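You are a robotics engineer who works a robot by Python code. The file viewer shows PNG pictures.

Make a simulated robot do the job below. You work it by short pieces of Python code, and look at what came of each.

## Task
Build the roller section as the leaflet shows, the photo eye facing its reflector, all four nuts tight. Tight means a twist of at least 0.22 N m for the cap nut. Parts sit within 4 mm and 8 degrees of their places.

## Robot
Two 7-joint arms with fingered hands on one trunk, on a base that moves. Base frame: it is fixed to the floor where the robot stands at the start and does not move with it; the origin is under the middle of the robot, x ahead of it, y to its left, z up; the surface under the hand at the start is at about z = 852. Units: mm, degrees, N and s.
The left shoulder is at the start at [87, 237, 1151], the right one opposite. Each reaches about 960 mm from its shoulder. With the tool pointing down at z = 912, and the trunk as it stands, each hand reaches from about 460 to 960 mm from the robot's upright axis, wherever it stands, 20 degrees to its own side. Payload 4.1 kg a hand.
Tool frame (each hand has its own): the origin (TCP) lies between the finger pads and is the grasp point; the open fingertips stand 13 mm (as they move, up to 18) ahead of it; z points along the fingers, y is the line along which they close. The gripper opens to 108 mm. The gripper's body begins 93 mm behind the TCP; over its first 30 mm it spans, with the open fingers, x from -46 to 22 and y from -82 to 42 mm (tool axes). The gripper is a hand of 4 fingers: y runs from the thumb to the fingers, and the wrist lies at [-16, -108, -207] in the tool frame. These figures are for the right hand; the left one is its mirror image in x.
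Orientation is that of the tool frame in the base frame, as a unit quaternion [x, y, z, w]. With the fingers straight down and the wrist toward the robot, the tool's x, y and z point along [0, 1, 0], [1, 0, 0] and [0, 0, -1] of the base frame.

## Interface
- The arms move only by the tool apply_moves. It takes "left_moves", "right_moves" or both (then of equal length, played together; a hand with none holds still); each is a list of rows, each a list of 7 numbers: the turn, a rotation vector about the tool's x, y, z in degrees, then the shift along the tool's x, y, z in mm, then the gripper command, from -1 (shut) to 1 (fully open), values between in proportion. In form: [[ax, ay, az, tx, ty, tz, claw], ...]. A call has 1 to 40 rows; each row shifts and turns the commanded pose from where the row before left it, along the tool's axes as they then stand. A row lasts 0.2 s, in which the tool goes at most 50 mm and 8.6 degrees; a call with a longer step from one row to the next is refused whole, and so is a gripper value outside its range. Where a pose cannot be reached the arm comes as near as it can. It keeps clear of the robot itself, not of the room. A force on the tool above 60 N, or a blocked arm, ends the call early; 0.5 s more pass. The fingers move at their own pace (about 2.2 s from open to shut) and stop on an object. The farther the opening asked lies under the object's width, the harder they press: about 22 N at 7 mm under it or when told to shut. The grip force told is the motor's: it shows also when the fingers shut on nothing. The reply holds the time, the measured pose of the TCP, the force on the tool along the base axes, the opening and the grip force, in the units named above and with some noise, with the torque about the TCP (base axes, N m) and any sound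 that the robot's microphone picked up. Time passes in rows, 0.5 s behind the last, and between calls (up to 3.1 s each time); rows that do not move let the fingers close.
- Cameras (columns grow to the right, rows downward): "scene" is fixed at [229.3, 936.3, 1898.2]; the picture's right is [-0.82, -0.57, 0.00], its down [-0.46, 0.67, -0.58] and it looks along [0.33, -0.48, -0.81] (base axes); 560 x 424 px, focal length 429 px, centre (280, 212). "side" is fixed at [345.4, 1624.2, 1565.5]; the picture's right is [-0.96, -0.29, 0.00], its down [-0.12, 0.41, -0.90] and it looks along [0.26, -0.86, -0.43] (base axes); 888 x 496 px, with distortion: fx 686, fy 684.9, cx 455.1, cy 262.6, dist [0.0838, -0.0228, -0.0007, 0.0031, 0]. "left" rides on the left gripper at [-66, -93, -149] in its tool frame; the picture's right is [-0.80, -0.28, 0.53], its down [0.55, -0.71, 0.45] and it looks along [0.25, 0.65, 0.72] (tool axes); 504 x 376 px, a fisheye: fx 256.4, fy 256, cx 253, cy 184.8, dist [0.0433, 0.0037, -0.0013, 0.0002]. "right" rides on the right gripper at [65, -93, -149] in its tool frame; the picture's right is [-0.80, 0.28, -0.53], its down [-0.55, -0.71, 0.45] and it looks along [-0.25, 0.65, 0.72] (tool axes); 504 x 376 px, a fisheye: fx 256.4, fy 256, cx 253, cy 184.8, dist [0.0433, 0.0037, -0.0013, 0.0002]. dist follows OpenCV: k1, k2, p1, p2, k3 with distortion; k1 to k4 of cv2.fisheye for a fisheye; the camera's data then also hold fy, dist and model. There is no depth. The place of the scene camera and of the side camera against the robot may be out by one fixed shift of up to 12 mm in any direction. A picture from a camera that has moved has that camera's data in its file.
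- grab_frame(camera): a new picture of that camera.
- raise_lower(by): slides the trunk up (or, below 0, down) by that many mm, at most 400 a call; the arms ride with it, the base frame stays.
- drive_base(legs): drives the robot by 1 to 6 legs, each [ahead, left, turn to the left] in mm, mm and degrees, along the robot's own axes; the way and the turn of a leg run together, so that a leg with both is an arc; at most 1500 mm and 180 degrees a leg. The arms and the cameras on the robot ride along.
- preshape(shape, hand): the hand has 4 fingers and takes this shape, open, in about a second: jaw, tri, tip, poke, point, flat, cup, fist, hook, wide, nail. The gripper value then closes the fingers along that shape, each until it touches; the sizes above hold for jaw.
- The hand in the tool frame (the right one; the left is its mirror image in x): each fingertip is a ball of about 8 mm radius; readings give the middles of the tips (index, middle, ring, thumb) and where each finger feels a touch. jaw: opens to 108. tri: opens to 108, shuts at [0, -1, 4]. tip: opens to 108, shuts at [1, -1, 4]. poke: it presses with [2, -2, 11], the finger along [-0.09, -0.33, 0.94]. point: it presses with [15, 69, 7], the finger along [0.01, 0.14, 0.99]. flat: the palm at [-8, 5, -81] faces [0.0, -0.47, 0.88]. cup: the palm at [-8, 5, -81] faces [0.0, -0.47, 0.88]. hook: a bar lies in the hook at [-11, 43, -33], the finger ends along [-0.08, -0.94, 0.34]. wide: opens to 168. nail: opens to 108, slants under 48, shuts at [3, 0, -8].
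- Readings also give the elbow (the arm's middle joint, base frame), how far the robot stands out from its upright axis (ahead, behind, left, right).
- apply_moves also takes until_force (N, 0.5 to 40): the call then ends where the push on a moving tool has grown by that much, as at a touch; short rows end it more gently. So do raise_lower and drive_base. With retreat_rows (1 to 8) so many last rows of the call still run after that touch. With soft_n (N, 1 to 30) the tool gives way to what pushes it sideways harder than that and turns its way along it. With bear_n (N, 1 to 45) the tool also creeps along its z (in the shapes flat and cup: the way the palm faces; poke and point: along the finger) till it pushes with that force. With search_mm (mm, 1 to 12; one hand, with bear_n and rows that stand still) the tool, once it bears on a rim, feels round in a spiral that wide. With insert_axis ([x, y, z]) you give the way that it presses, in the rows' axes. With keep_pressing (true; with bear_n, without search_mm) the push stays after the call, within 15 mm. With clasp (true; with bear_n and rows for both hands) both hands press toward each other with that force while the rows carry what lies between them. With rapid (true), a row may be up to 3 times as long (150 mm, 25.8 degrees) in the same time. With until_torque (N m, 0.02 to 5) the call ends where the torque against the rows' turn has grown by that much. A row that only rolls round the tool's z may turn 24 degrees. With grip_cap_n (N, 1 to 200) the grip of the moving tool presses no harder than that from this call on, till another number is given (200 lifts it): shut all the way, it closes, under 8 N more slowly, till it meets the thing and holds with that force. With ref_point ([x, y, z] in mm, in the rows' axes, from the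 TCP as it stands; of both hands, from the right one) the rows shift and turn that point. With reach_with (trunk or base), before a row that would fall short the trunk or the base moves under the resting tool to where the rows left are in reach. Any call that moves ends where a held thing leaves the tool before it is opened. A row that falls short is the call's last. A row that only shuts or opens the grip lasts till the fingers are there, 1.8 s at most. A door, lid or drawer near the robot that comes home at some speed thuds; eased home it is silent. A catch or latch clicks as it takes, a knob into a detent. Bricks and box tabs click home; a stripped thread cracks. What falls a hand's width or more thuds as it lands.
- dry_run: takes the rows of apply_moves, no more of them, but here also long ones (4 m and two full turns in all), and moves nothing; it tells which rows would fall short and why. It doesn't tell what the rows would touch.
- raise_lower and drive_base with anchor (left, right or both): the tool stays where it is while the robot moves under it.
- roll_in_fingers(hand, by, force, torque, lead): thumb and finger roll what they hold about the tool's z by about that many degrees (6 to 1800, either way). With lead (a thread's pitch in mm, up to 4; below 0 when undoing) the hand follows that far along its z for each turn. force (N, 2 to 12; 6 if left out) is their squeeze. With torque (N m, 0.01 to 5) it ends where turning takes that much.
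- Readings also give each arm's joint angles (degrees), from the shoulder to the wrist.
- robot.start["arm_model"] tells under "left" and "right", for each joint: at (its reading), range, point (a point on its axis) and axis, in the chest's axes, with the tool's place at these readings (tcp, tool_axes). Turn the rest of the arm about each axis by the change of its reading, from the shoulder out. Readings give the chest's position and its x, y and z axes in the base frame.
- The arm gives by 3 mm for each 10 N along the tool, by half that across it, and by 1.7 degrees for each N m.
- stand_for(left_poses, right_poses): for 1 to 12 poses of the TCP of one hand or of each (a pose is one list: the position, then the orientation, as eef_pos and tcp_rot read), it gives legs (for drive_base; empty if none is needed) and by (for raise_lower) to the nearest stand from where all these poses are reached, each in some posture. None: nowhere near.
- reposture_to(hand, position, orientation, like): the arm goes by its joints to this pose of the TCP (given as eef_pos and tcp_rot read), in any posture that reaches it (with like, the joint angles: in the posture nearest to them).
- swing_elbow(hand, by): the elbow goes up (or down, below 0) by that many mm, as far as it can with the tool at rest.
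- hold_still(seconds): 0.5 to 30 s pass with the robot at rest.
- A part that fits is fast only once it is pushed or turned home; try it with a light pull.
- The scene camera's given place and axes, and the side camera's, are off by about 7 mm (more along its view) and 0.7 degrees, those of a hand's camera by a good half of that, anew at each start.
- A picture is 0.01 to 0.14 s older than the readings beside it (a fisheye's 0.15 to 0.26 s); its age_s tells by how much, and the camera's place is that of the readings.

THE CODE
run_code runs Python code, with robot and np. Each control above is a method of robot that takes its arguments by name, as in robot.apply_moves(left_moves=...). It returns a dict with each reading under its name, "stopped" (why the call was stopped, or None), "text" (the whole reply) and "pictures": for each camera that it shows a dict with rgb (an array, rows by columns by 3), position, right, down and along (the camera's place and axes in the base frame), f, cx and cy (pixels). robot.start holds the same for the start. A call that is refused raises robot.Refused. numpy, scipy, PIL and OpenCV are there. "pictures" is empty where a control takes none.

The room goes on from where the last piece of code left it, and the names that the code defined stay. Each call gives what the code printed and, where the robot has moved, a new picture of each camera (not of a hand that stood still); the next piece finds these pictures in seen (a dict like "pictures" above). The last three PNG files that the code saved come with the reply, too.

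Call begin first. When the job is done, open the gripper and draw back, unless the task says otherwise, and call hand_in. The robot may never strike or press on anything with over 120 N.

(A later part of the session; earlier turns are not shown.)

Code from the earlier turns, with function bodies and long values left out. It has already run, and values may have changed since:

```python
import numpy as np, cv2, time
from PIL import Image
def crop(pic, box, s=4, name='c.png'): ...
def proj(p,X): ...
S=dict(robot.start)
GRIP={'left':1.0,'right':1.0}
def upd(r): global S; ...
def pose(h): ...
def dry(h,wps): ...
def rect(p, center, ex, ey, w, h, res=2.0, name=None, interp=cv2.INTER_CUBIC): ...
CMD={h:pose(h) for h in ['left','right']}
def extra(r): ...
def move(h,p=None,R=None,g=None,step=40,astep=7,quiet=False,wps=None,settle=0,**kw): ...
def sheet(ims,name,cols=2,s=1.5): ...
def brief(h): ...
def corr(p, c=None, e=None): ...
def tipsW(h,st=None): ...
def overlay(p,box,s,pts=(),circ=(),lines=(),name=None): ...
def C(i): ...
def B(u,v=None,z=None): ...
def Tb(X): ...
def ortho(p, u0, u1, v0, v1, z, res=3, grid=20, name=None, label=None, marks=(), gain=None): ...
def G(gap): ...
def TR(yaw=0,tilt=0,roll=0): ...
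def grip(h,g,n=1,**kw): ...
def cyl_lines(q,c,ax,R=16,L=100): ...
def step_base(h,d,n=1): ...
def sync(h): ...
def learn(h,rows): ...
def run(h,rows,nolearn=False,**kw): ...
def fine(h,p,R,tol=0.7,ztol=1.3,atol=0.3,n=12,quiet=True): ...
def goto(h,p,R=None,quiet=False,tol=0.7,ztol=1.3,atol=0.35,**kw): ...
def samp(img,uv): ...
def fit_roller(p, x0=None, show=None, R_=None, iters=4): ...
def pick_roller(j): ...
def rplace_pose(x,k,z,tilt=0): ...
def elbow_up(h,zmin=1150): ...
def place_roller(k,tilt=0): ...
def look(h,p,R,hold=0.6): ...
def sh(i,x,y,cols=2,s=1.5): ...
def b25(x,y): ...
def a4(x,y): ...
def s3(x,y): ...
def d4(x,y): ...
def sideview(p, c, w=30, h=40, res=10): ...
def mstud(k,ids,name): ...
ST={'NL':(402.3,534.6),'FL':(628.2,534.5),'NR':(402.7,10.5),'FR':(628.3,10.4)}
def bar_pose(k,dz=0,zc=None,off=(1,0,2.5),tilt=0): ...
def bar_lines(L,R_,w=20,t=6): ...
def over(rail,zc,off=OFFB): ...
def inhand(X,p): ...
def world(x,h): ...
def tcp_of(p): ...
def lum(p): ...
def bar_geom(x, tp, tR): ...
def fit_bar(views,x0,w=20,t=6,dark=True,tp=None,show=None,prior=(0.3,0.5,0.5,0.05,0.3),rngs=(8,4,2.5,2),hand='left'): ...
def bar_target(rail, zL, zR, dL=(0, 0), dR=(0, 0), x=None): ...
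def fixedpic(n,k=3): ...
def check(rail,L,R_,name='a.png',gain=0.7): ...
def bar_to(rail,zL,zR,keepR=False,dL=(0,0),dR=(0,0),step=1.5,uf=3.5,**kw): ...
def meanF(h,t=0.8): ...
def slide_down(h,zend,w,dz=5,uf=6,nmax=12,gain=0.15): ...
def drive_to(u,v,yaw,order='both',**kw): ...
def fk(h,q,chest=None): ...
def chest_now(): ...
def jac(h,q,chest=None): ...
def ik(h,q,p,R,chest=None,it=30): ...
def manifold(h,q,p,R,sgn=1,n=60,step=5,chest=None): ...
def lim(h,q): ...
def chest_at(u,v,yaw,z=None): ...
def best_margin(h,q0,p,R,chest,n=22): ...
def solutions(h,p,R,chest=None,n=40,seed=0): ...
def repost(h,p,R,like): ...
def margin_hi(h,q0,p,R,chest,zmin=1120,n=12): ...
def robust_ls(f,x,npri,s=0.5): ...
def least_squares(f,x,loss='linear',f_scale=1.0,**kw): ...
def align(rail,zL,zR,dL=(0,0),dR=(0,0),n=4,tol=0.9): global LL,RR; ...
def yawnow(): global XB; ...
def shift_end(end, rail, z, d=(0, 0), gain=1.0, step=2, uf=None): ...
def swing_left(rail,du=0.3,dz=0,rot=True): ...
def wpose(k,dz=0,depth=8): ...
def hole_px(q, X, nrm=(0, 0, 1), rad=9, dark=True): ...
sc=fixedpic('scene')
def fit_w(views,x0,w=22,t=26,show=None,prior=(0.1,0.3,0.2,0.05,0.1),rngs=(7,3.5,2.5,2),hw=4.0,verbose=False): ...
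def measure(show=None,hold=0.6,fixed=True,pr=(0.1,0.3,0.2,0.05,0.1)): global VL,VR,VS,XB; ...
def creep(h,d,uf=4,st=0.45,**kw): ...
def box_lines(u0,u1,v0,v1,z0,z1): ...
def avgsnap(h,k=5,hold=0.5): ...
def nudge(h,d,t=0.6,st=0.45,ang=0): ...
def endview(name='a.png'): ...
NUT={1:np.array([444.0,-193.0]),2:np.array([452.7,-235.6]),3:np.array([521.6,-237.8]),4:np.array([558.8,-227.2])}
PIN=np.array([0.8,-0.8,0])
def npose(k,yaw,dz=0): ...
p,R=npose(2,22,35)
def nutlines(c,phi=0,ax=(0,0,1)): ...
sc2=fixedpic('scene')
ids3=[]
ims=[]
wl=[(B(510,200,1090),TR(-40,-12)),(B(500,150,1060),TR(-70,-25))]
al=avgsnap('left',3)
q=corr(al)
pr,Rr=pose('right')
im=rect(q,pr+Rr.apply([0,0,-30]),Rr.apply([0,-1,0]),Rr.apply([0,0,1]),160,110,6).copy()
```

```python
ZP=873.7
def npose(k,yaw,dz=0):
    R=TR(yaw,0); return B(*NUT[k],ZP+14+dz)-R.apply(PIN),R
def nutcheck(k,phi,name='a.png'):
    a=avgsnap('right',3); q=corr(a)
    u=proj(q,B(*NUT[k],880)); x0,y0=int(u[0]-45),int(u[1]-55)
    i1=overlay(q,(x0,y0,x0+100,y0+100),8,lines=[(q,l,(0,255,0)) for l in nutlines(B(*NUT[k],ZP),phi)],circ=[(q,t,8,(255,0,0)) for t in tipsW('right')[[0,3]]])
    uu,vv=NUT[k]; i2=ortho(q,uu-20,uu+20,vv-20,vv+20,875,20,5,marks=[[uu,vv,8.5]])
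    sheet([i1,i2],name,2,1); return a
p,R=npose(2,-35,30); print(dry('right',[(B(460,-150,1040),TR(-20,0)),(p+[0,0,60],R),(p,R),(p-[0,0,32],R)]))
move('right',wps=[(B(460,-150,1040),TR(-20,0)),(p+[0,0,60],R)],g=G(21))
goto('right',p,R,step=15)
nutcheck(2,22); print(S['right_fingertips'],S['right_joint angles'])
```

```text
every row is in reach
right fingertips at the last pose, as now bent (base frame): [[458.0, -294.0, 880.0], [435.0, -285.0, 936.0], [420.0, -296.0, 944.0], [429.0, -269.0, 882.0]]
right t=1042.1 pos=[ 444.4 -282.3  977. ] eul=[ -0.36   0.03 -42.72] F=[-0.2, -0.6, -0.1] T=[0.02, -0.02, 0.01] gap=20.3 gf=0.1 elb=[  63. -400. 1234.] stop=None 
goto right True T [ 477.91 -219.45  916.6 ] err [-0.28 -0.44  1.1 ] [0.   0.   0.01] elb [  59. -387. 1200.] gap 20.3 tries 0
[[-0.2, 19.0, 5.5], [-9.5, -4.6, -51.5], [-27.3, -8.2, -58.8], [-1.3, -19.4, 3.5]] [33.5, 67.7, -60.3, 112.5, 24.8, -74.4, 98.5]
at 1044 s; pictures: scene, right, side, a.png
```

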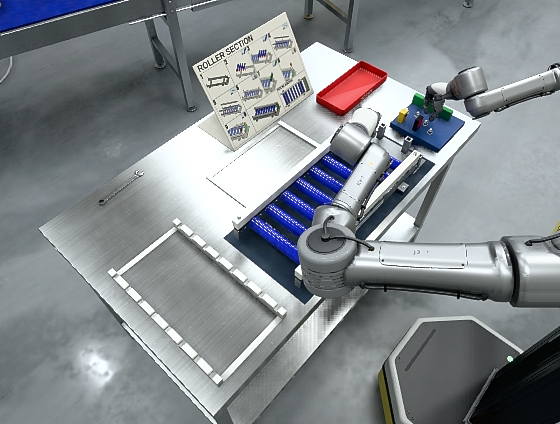

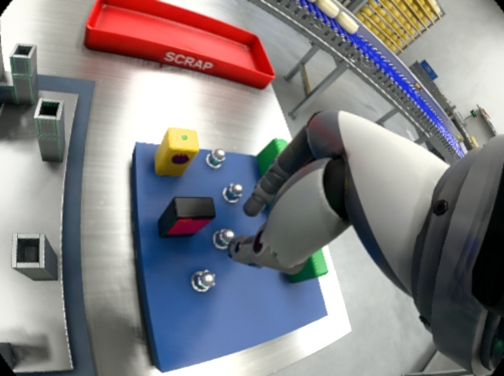

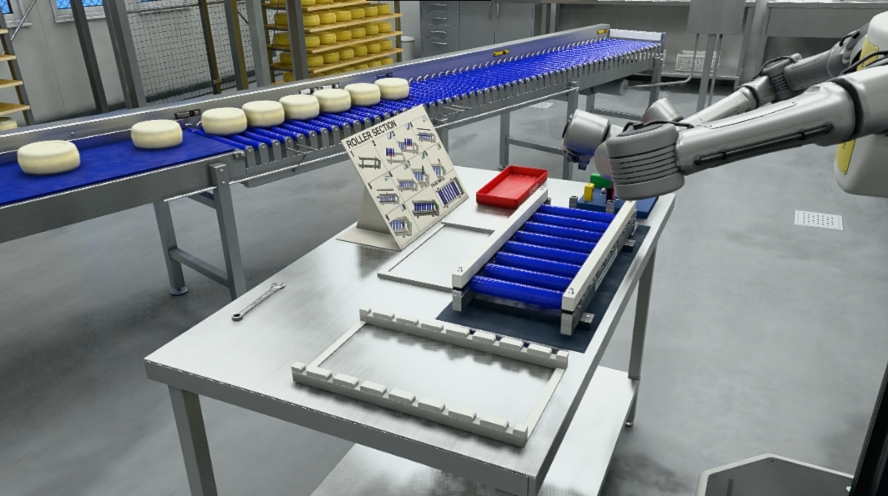

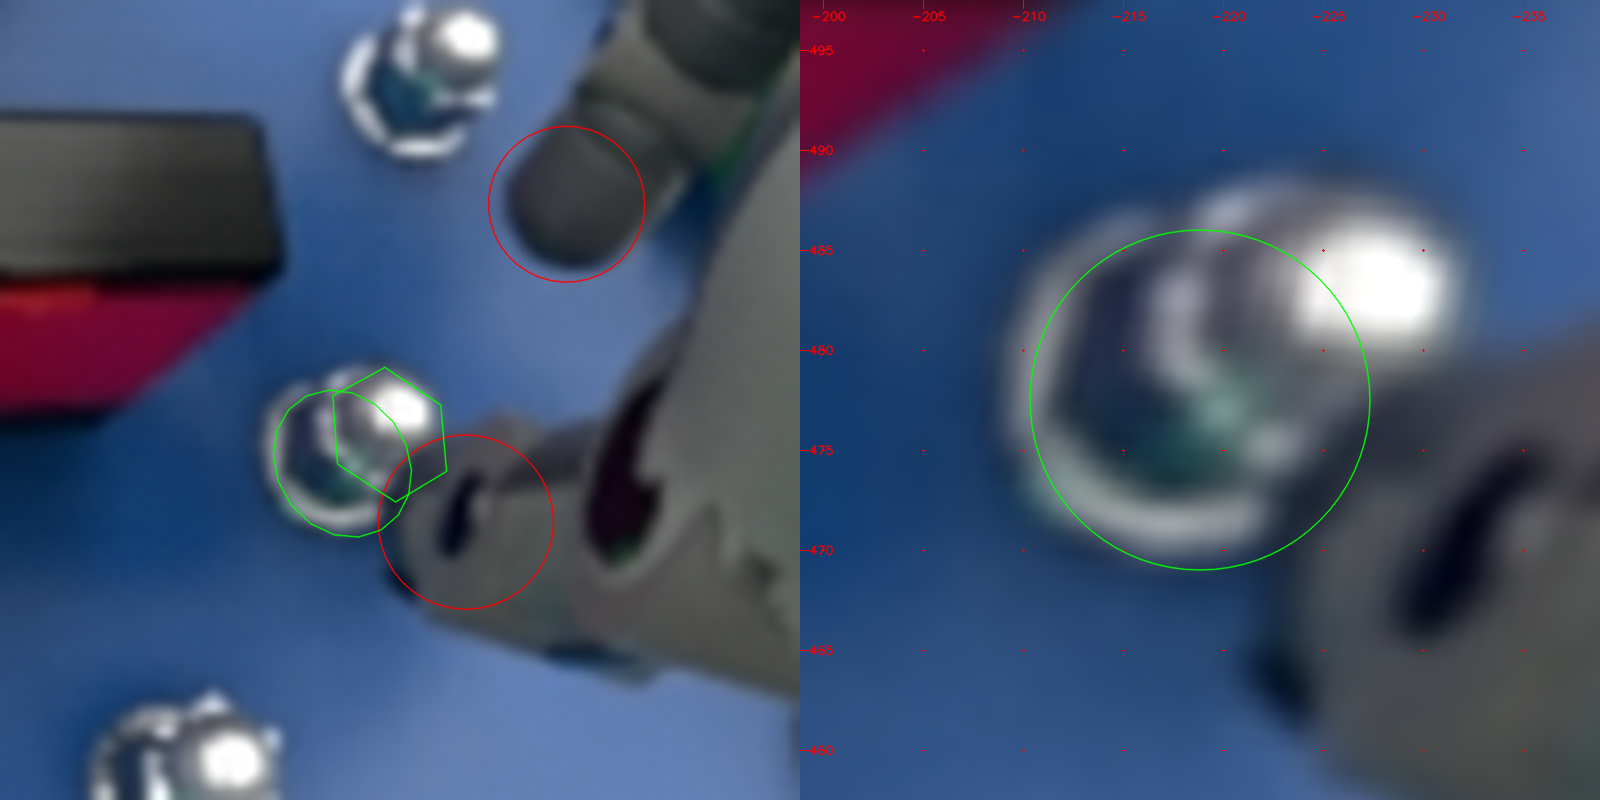

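```python
NUT[2]=np.array([478.2,-218.2])
p,R=npose(2,-35,7)
r=move('right',p,R,step=4,until_force=3,quiet=True)
if not r['stopped']:
    goto('right',p,R,tol=0.5)
    r=creep('right',[0,0,-11],uf=2.5,st=0.45)
print(Tb(meanF('right')),S['right_touch'],Tb(pose('right')[0]),Tb(npose(2,-35)[0]))
nutcheck(2,22);
```

```text
goto right True T [ 478.66 -219.04  893.9 ] err [-0.3  -0.24  0.8 ] [-0.05  0.1   0.01] elb [  64. -381. 1191.] gap 20.3 tries 2
 creep [ 477.66 -219.08  884.  ] stopped in row 25 (right hand): the force on the tool changed by as much as was asked; the commanded pose now lies on the row's line, as far along as the tool got [-0.5, 0.8, 0.9]
[-0.28  0.45  1.07] [None, None, None, [3.5, -21.9, 12.8]] [ 477.66 -219.08  884.1 ] [ 478.4  -219.31  887.7 ]
at 1055 s; pictures: scene, right, side, a.png
```

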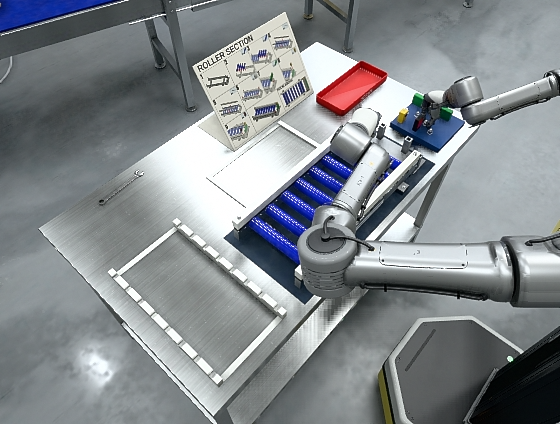

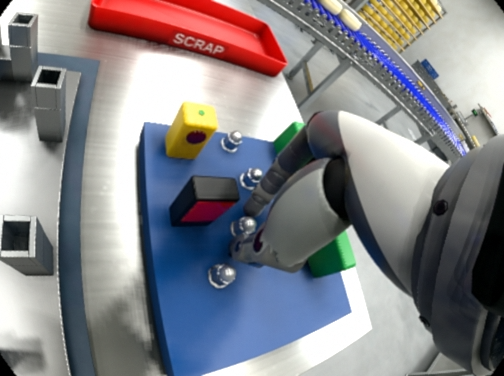

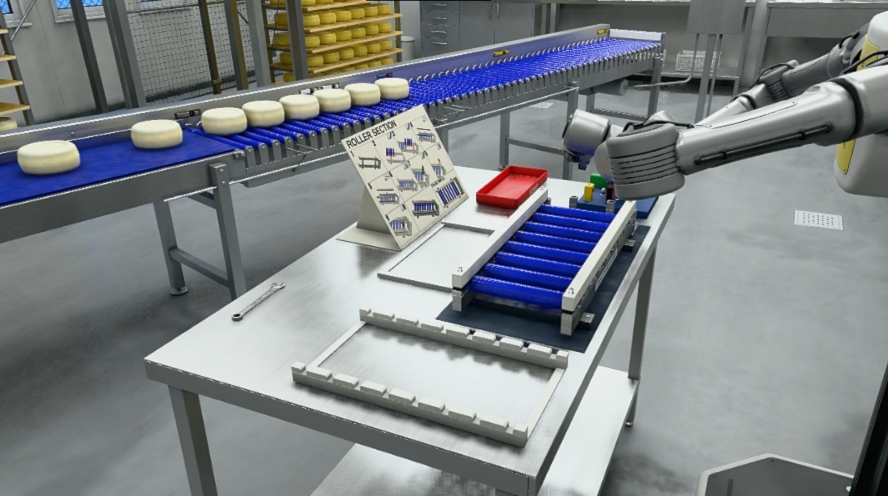

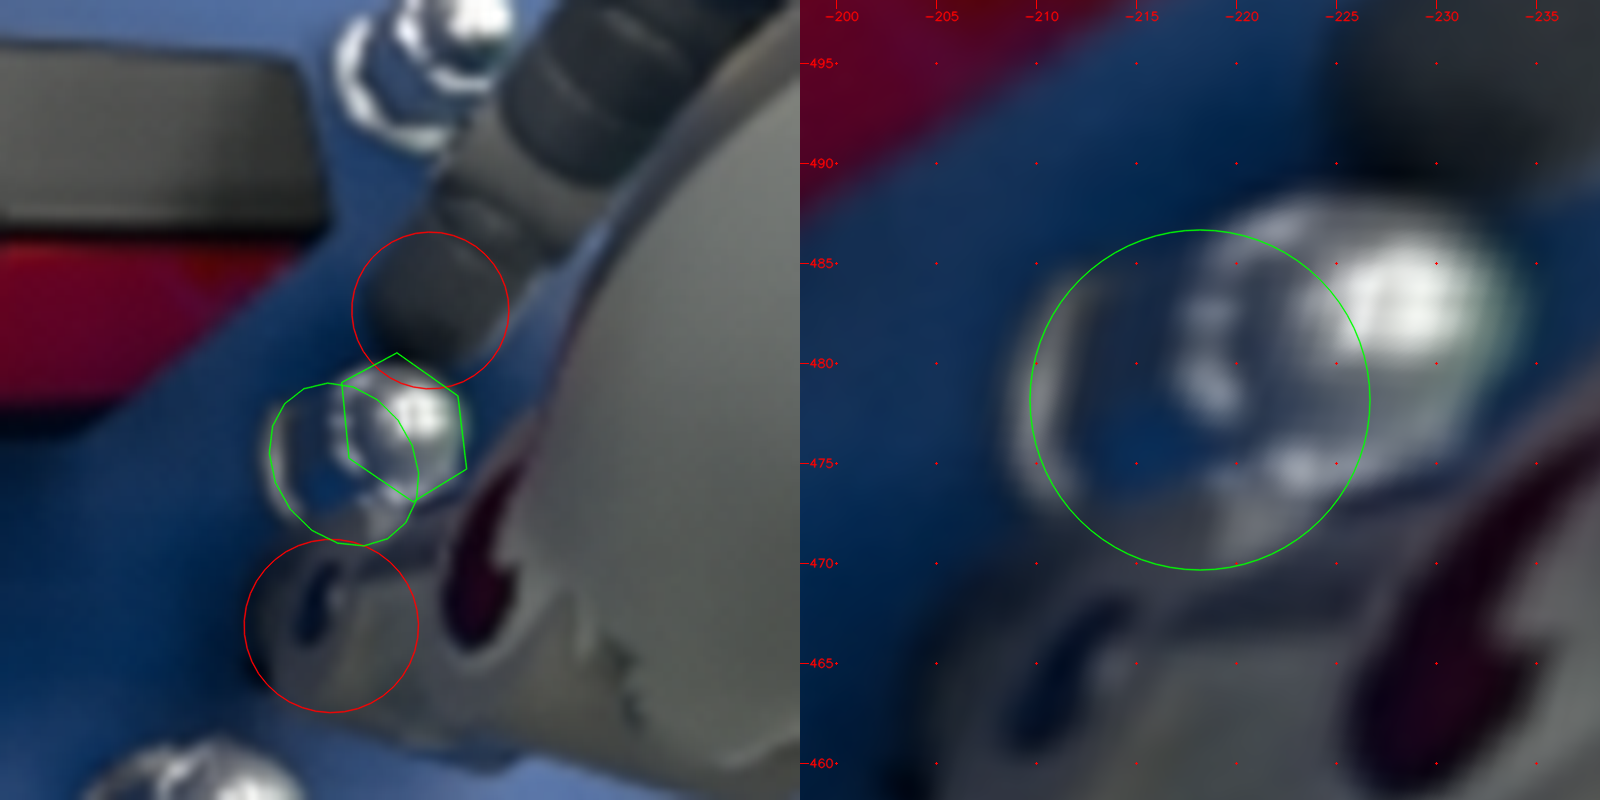

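```python
ZP=871.4
grip('right',-1,3,grip_cap_n=8)
print(Tb(meanF('right')),S['right_touch'],S['right_fingertips'],S['right_finger_gap'])
pg,Rg=pose('right')
nutcheck(2,22,'a.png')
p,R=CMD['right']; move('right',wps=[(p+[0,0,16],R),(p+[0,0,60],R)],step=8)
print(Tb(meanF('right')),S['right_touch'],S['right_fingertips'],S['right_finger_gap'])
a=avgsnap('right',3); crop(a,(200,180,290,280),9,'b.png');
```

```text
right t=1056.2 pos=[ 444.8 -282.4  885.3] eul=[  0.1   -0.05 -42.72] F=[-0.8, 0.7, 1.8] T=[0.01, 0.0, 0.0] gap=9.8 gf=7.9 elb=[  64. -384. 1181.] stop=None [[1.2, 13.2, 3.9], [-9.1, -4.3, -57.3], [-27.1, -7.3, -65.1], [1.1, -10.9, 3.1]] 
[-0.39 -0.48  0.67] [[1.9, 9.2, 4.4], None, None, [-0.3, -5.3, 2.7]] [[1.2, 13.2, 3.9], [-8.9, -2.9, -63.0], [-26.8, -4.9, -70.0], [1.1, -10.9, 3.1]] 9.8
right t=1059.4 pos=[ 444.5 -280.9  943. ] eul=[  0.1   -0.05 -42.72] F=[-0.4, -0.5, 0.4] T=[0.03, -0.02, 0.02] gap=8.9 gf=7.6 elb=[  61. -393. 1212.] stop=None 
[0.1  0.04 0.23] [[1.0, 8.4, 3.3], None, None, [0.0, -5.2, 3.3]] [[1.2, 13.2, 3.9], [-8.9, -1.8, -62.9], [-26.8, -4.5, -70.2], [1.1, -10.9, 3.1]] 8.9
at 1061 s; pictures: scene, right, side, a.png, b.png
```

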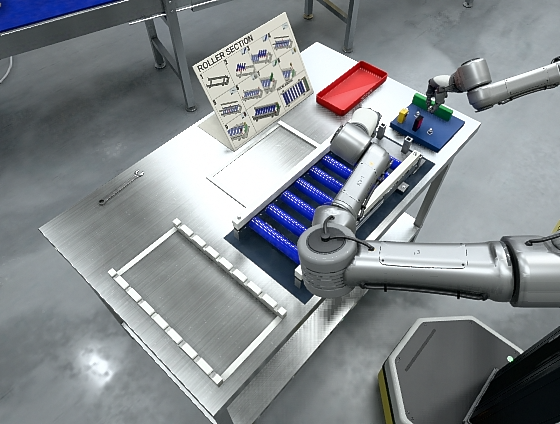

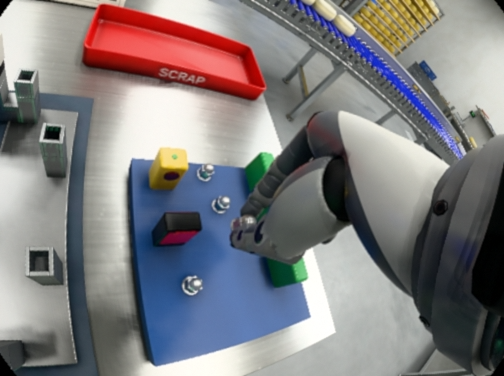

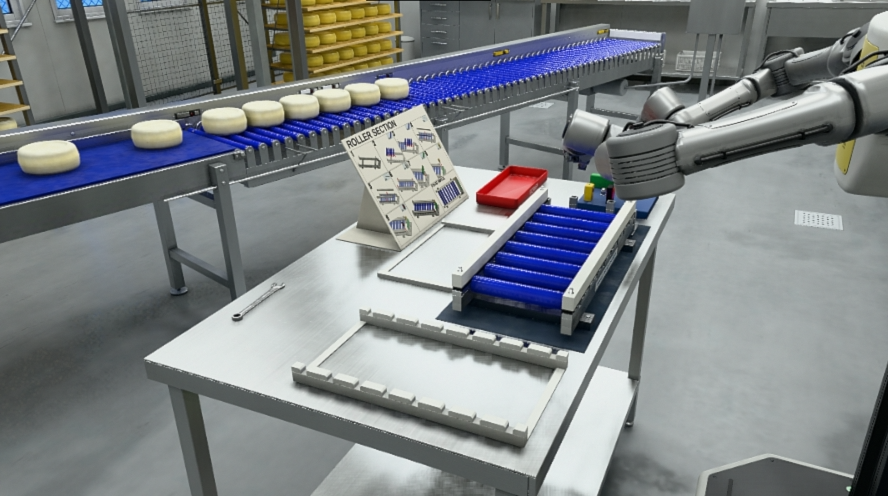

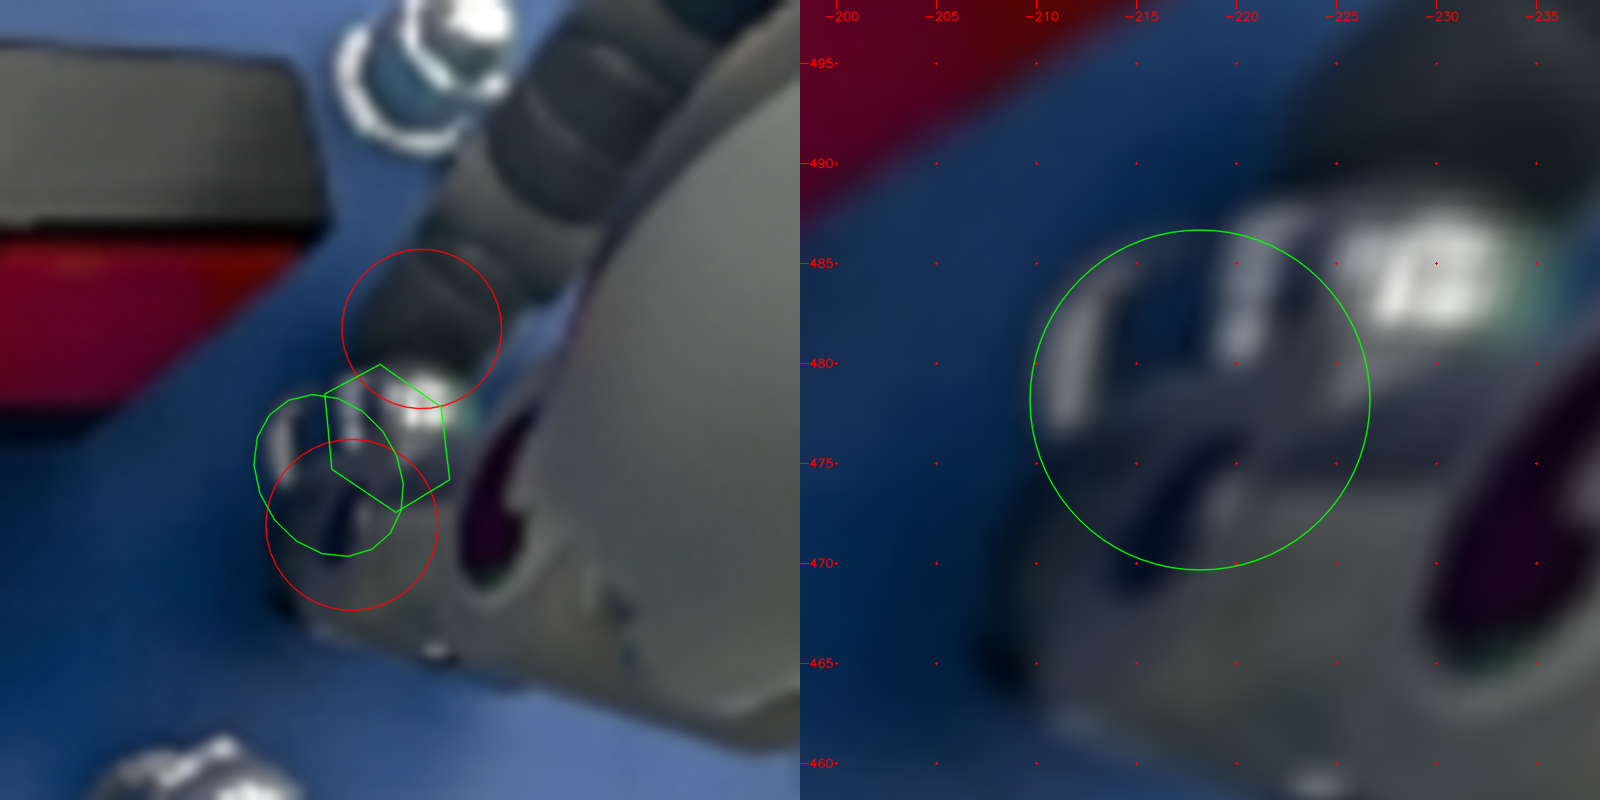

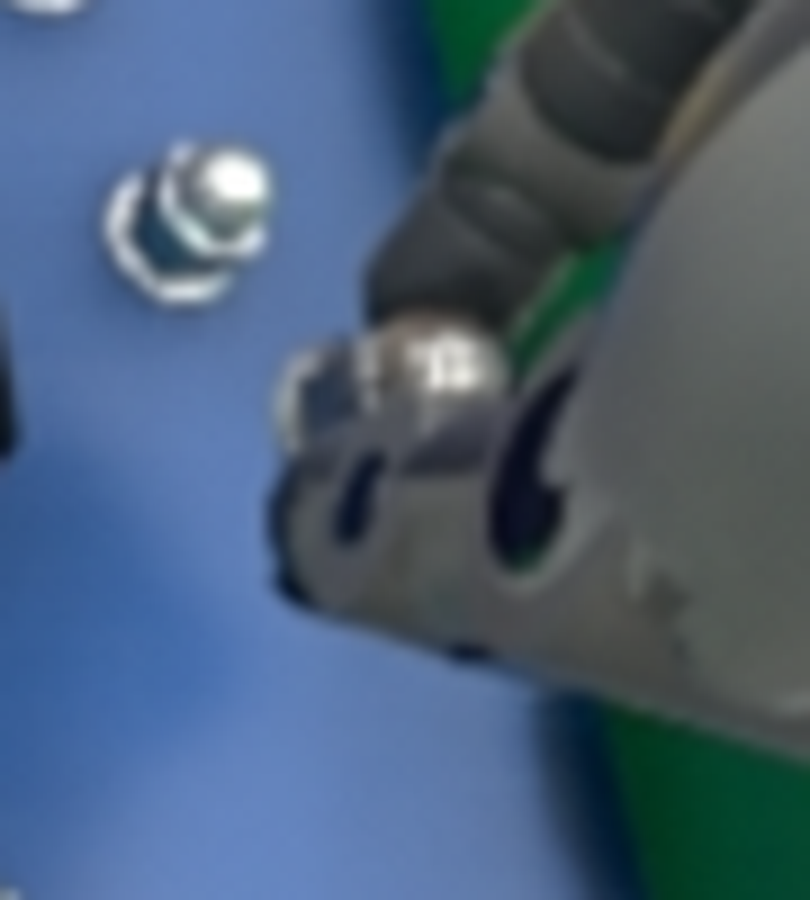

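```python
NX=np.array([0.6,1.5,13.3]); ZS=963.0
def spose(st,dz,yaw=0,d=(0,0)):
    R=TR(yaw,0); return B(*(np.array(ST[st])+d),ZS+dz)-R.apply(NX),R
wl=[(B(505,120,1005),TR(-70,-35))]; print(dry('left',wl)); move('left',wps=wl); print(S['left_joint angles'])
p,R=spose('NR',10)
print(dry('right',[(B(470,-200,1030),TR(-30,0)),(p+[0,0,45],R),(p,R),(p-[0,0,25],R)]))
move('right',wps=[(B(470,-200,1030),TR(-30,0)),(p+[0,0,45],R)],step=25,astep=4)
goto('right',p,R,step=10,tol=0.5)
def nutview(st,name='a.png',left=True):
    global AL,AR
    AR=avgsnap('right',4); q=corr(AR); pr,Rr=pose('right'); c=pr+Rr.apply(NX); s=B(*ST[st],ZS)
    yaw=np.degrees(np.arctan2(*Tb(Rr.apply([0,1,0]))[1::-1]))
    def stud(): 
        t=np.radians(np.arange(0,361,30)); return [s+3*(np.outer(np.cos(t),B(1,0,0))+np.outer(np.sin(t),B(0,1,0))),[s,s-[0,0,13]]]
    u=proj(q,(c+s)/2); x0,y0=int(u[0]-35),int(u[1]-38)
    ims=[overlay(q,(x0,y0,x0+70,y0+70),11,lines=[(q,l,(0,255,0)) for l in nutlines(c,yaw)]+[(q,l,(255,0,0)) for l in stud()])]
    if left:
        AL=avgsnap('left',4,0); ql=corr(AL)
        ims.append(sideview(ql,s+[0,0,10],55,27.5,14))
    sheet(ims,name,2,1); print('nut',Tb(c),'stud',ST[st],S['right_fingertips'][::3],S['right_touch'][::3])
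nutview('NR')
```

```text
every row is in reach
left fingertips at the last pose, as now bent (base frame): [[510.0, 43.0, 1024.0], [517.0, 93.0, 1051.0], [532.0, 103.0, 1054.0], [509.0, 47.0, 1037.0]]
left t=1061.6 pos=[ 516.3   50.2 1002.9] eul=[ -0.27 -34.88 -77.28] F=[-0.1, -0.2, 0.5] T=[-0.04, -0.03, 0.0] gap=0.1 gf=0.0 elb=[ 337.  565. 1159.] stop=None 
[53.6, 40.0, -72.7, 102.6, 48.5, -9.8, 15.0]
every row is in reach
right fingertips at the last pose, as now bent (base frame): [[413.0, -45.0, 958.0], [396.0, -52.0, 1025.0], [391.0, -70.0, 1033.0], [389.0, -41.0, 959.0]]
right t=1064.8 pos=[ 400.4  -42.9 1033.2] eul=[ 0.    0.   -7.54] F=[-0.6, 0.1, -0.7] T=[0.01, 0.02, 0.03] gap=10.2 gf=8.0 elb=[ 145. -351. 1206.] stop=None 
goto right False T [401.5    9.08 987.3 ] err [-0.19  0.86 -1.  ] [-0.09 -0.08 -0.16] elb [ 134. -350. 1177.] gap 10.9 tries 7
nut [402.98   9.7  974.  ] stud (402.7, 10.5) [[1.2, 13.2, 3.9], [1.1, -10.9, 3.1]] [[0.2, 7.5, 3.7], [0.2, -5.4, 2.8]]
at 1072 s; pictures: scene, right, left, side, a.png
```

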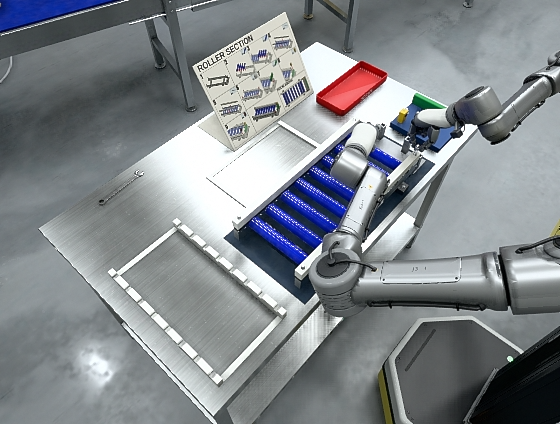

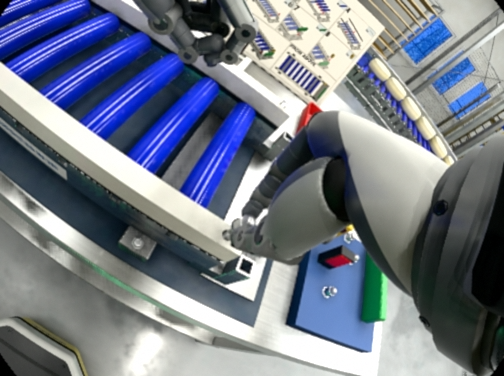

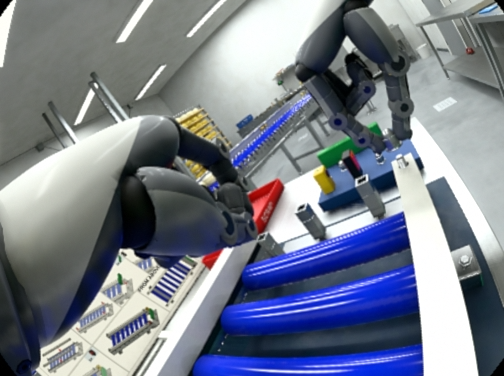

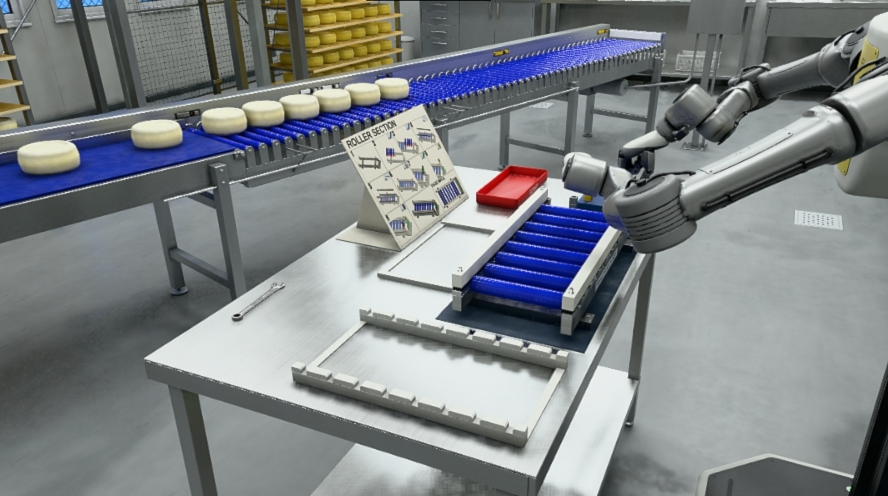

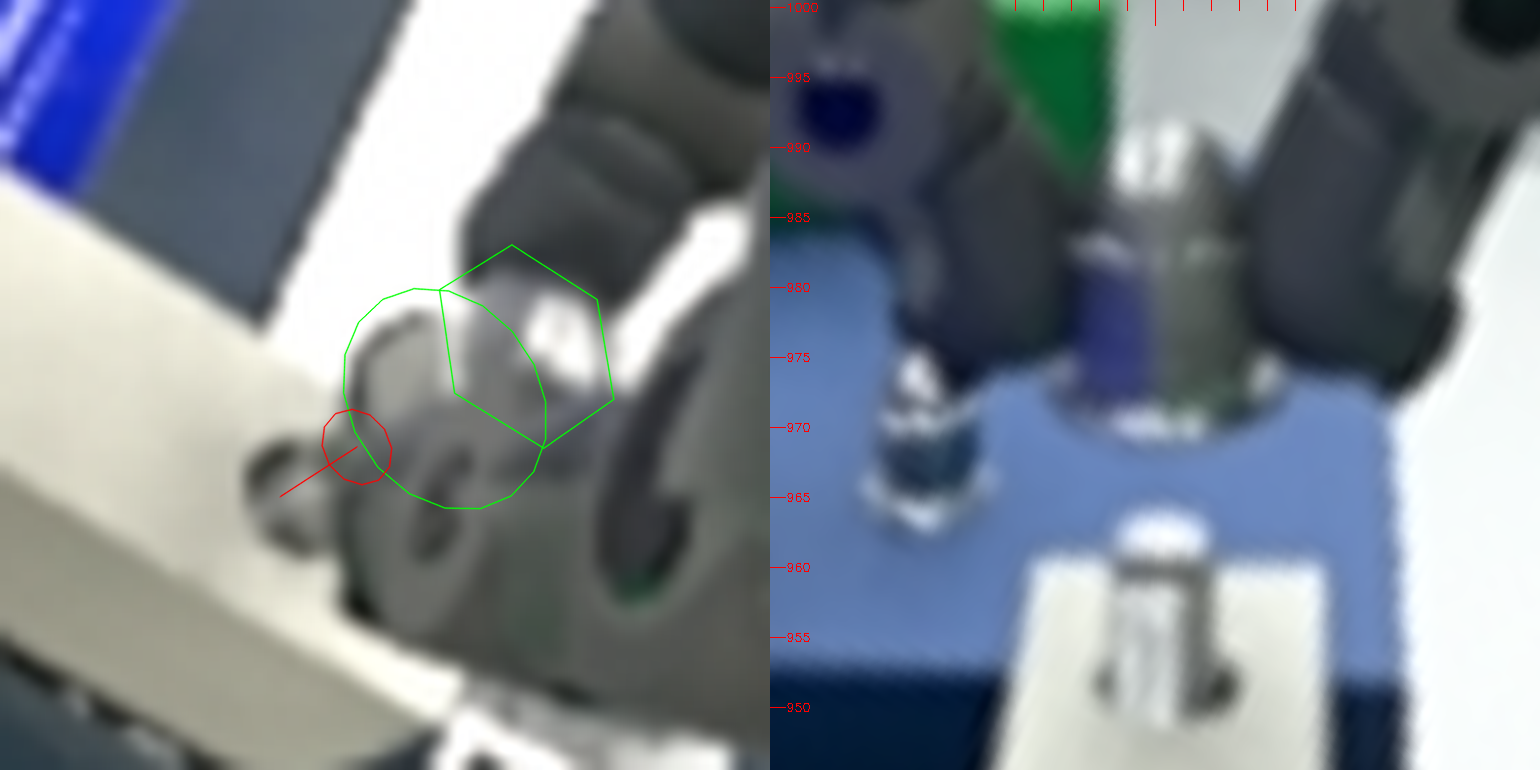

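```python
NX=np.array([0.4,0.8,14.0]); ZS=962.0
p,R=spose('NR',3)
goto('right',p,R,step=3,tol=0.5,ztol=1.5)
nutview('NR','a.png')
r=creep('right',[0,0,-9],uf=2.5,st=0.4)
print(Tb(meanF('right')),S['right_ft_torque'],extra(r))
nutview('NR','b.png')
```

```text
goto right True T [401.95  10.25 978.3 ] err [-0.07 -0.14  0.7 ] [ 0.    0.   -0.16] elb [ 133. -349. 1176.] gap 10.9 tries 2
nut [403.22  10.92 964.3 ] stud (402.7, 10.5) [[1.2, 13.2, 3.9], [1.1, -10.9, 3.1]] [[1.1, 7.7, 4.4], [-0.4, -4.0, 2.5]]
 creep [401.95   9.54 969.5 ] stopped in row 23 (right hand): the force on the tool changed by as much as was asked; the commanded pose now lies on the row's line, as far along as the tool got [-1.8, -1.0, 1.2]
[-1.69 -0.67  0.6 ] [-0.04, 0.02, 0.01] stopped in row 23 (right hand): the force on the tool changed by as much as was asked; the commanded pose now lies on the row's line, as far along as the tool got
nut [402.74   9.98 955.5 ] stud (402.7, 10.5) [[0.7, 11.6, 4.4], [-0.1, -11.7, 2.8]] [[1.2, 6.4, 3.7], [-0.7, -5.8, 3.2]]
at 1081 s; pictures: scene, right, side, a.png, b.png
```

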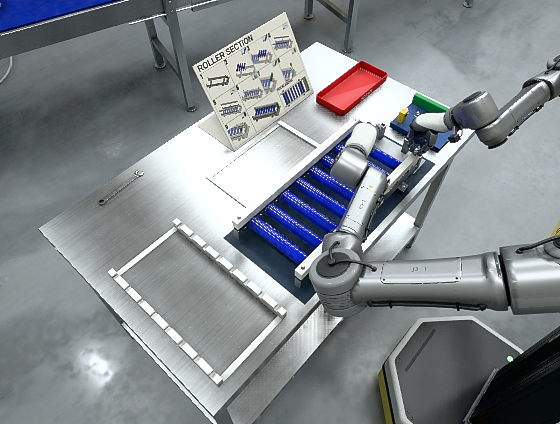

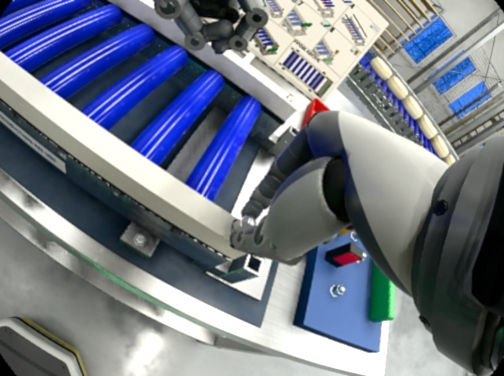

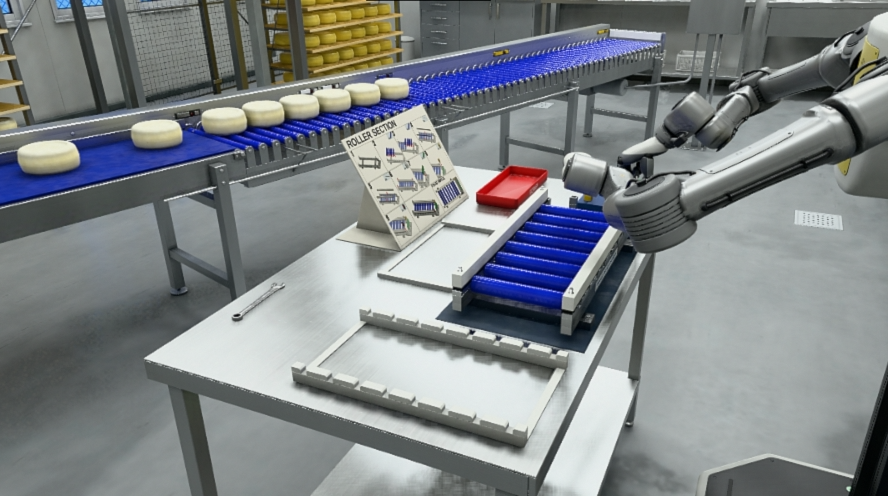

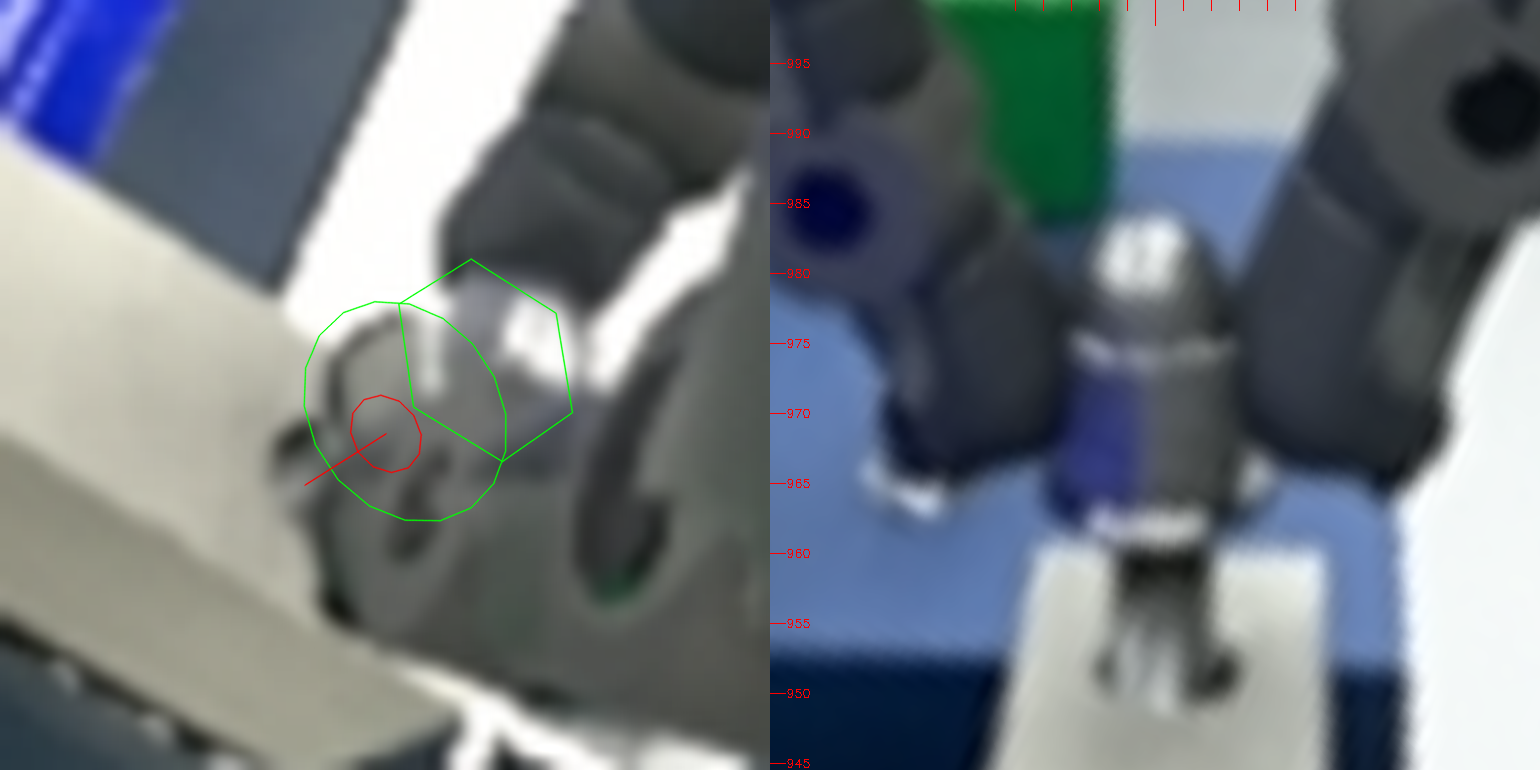

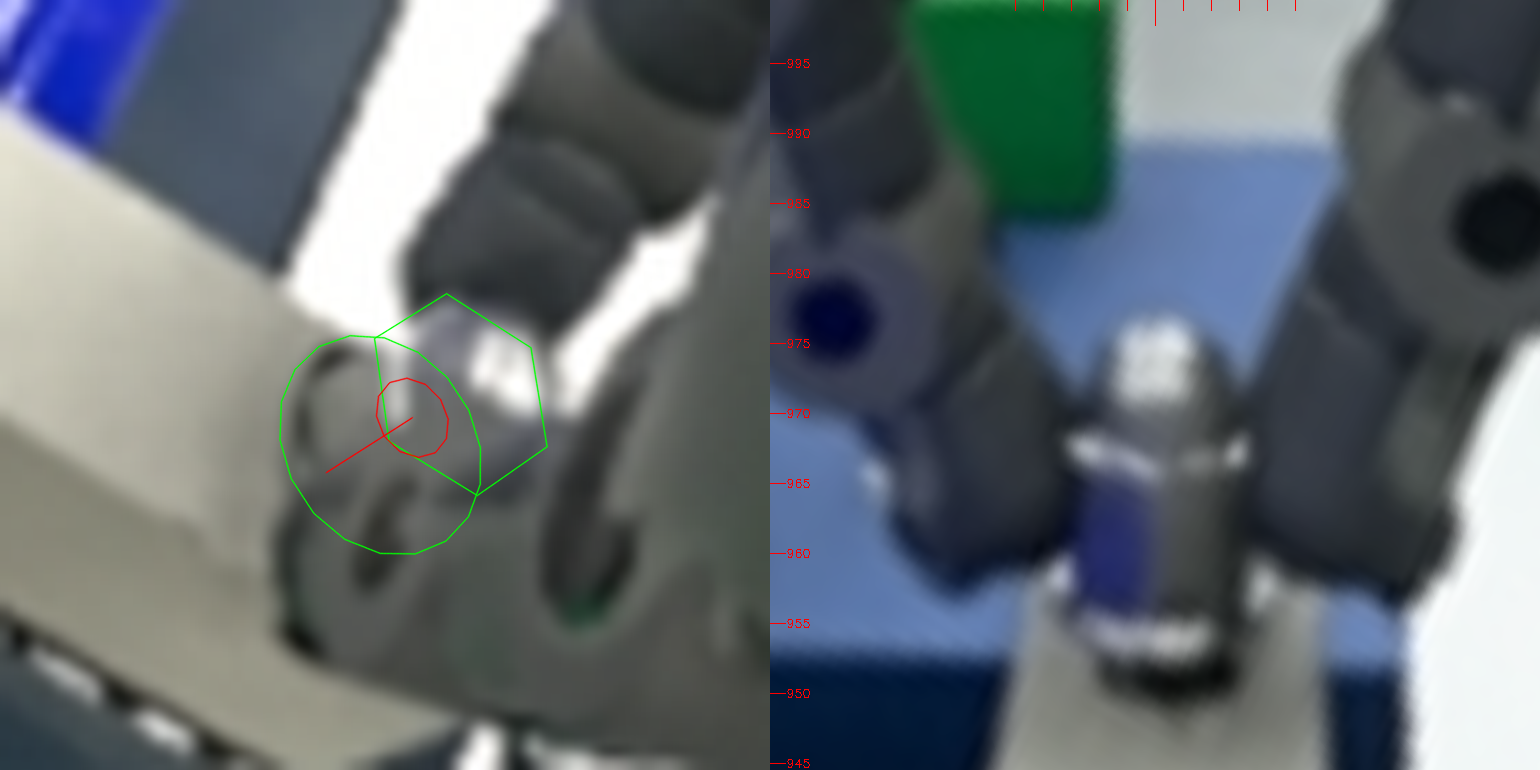

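```python
F=nudge('right',(-0.9,-0.2,0),t=1.0)
r=creep('right',[0,0,-4],uf=3,st=0.3)
print(Tb(meanF('right',1.0)),S['right_ft_torque'],extra(r))
nutview('NR','b.png')
```

```text
nudge (-0.9, -0.2, 0) [401.68   9.3  969.6 ] F [-0.05  0.81  0.09] [-0.02, -0.02, -0.03]
 creep [401.59  10.7  970.5 ] stopped in row 6 (right hand): the force on the tool changed by as much as was asked; the commanded pose now lies on the row's line, as far along as the tool got [-0.7, -1.0, -0.2]
[-0.32 -0.24  0.7 ] [0.02, -0.04, 0.02] stopped in row 6 (right hand): the force on the tool changed by as much as was asked; the commanded pose now lies on the row's line, as far along as the tool got
nut [402.21  10.88 956.7 ] stud (402.7, 10.5) [[0.1, 13.2, 4.2], [0.3, -11.4, 3.0]] [[1.1, 8.0, 3.7], [0.3, -4.9, 2.8]]
at 1086 s; pictures: scene, side, b.png
```

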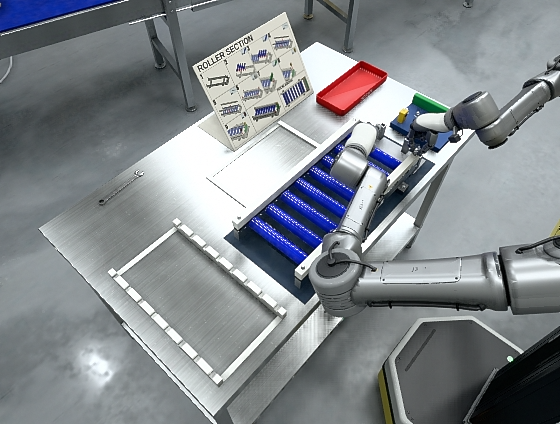

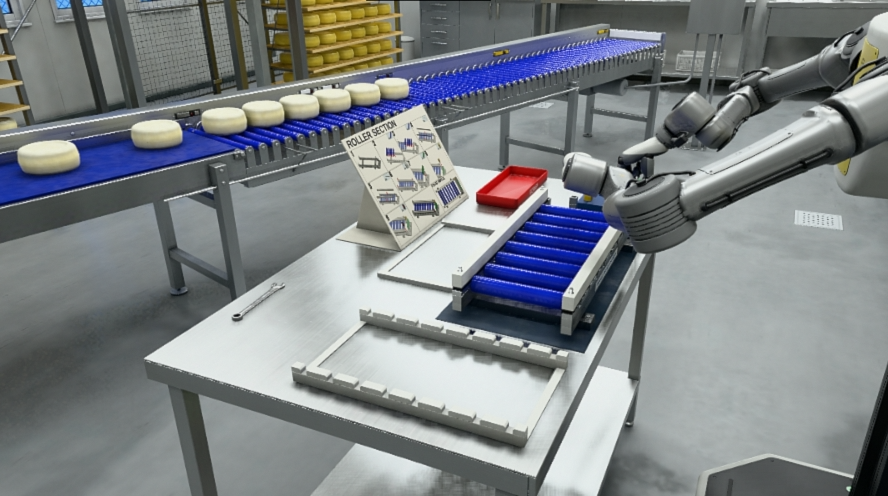

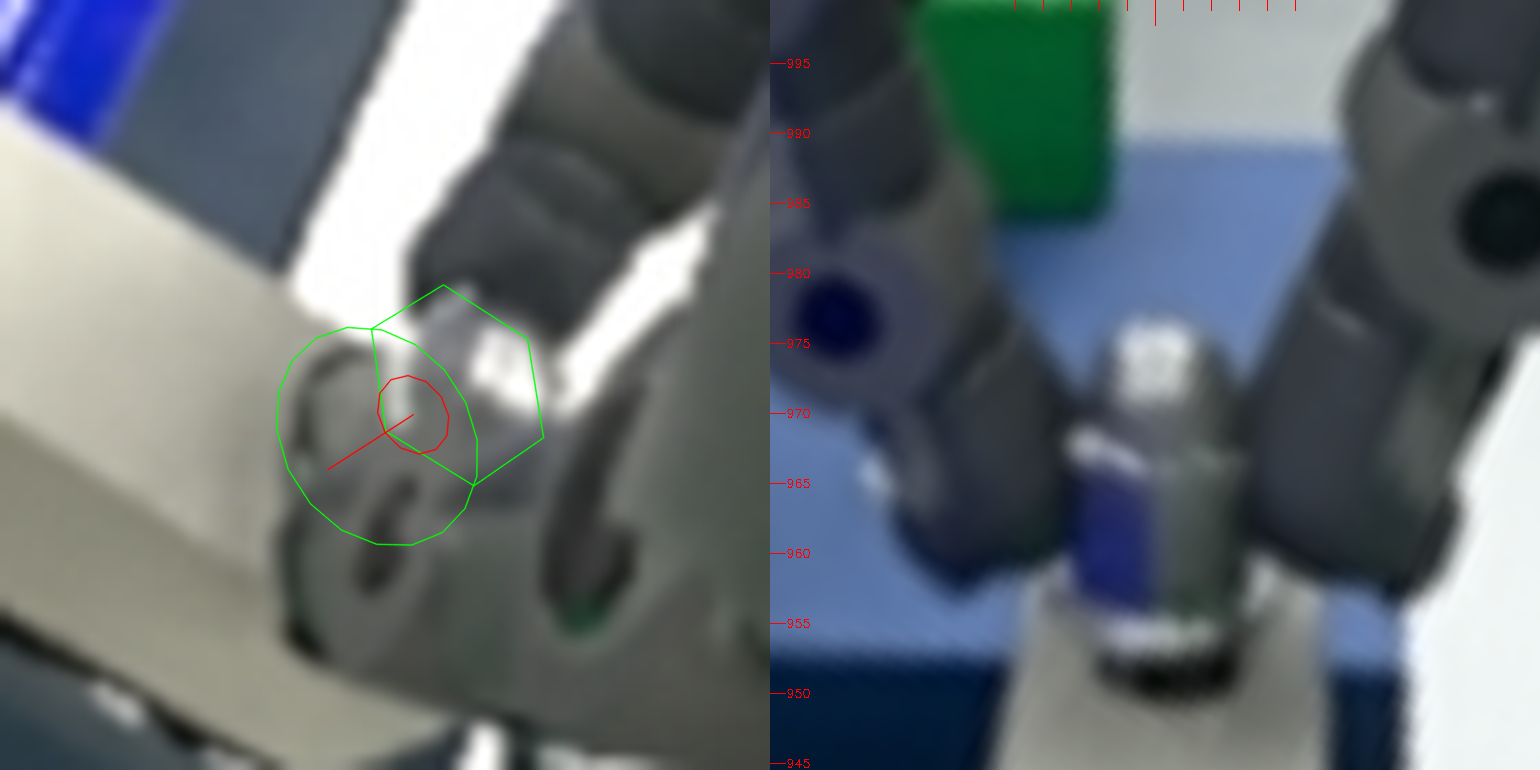

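```python
def roll(by,**kw):
    r=upd(robot.roll_in_fingers(hand='right',by=by,**kw)); sync('right'); GRIP['right']=G(max(S['right_finger_gap'],0))
    print(brief('right'),Tb(pose('right')[0]),S['right_fingertips'][::3]); print('  >>',extra(r)); return r
r=roll(360,lead=1.25,force=6,torque=0.1)
print([k for k in r.keys()])
nutview('NR','b.png')
```

```text
right t=1136.0 pos=[400.8 -43.7 968.3] eul=[-0.54  0.77 -7.87] F=[-0.1, 0.2, 0.3] T=[-0.05, 0.01, -0.02] gap=87.1 gf=0.0 elb=[ 127. -339. 1148.] stop=None [403.04  10.4  968.3 ] [[0.2, 50.2, 5.7], [-6.4, -50.7, 2.9]]
  >> fingers rolled: 360.0 | strokes: 3
['stopped', 'text', 'time', 'left_eef_pos', 'left_tcp_rot', 'left_wrist_force', 'left_mean force', 'left_ft_torque', 'left_finger_gap', 'left_grip_force', 'left_shape', 'left_fingertips', 'left_joint angles', 'left_elbow', 'right_eef_pos', 'right_tcp_rot', 'right_wrist_force', 'right_mean force', 'right_ft_torque', 'right_finger_gap', 'right_grip_force', 'right_shape', 'right_fingertips', 'right_joint angles', 'right_elbow', 'trunk travel left (down, up)', 'robot x, y, heading', 'stands out', 'chest position', 'chest axes', 'fingers rolled', 'strokes', 'pictures']
nut [403.65  10.66 954.29] stud (402.7, 10.5) [[0.2, 50.2, 5.7], [-6.4, -50.7, 2.9]] [[1.1, 8.0, 3.7], [0.3, -4.9, 2.8]]
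at 1137 s; pictures: scene, right, side, b.png
```

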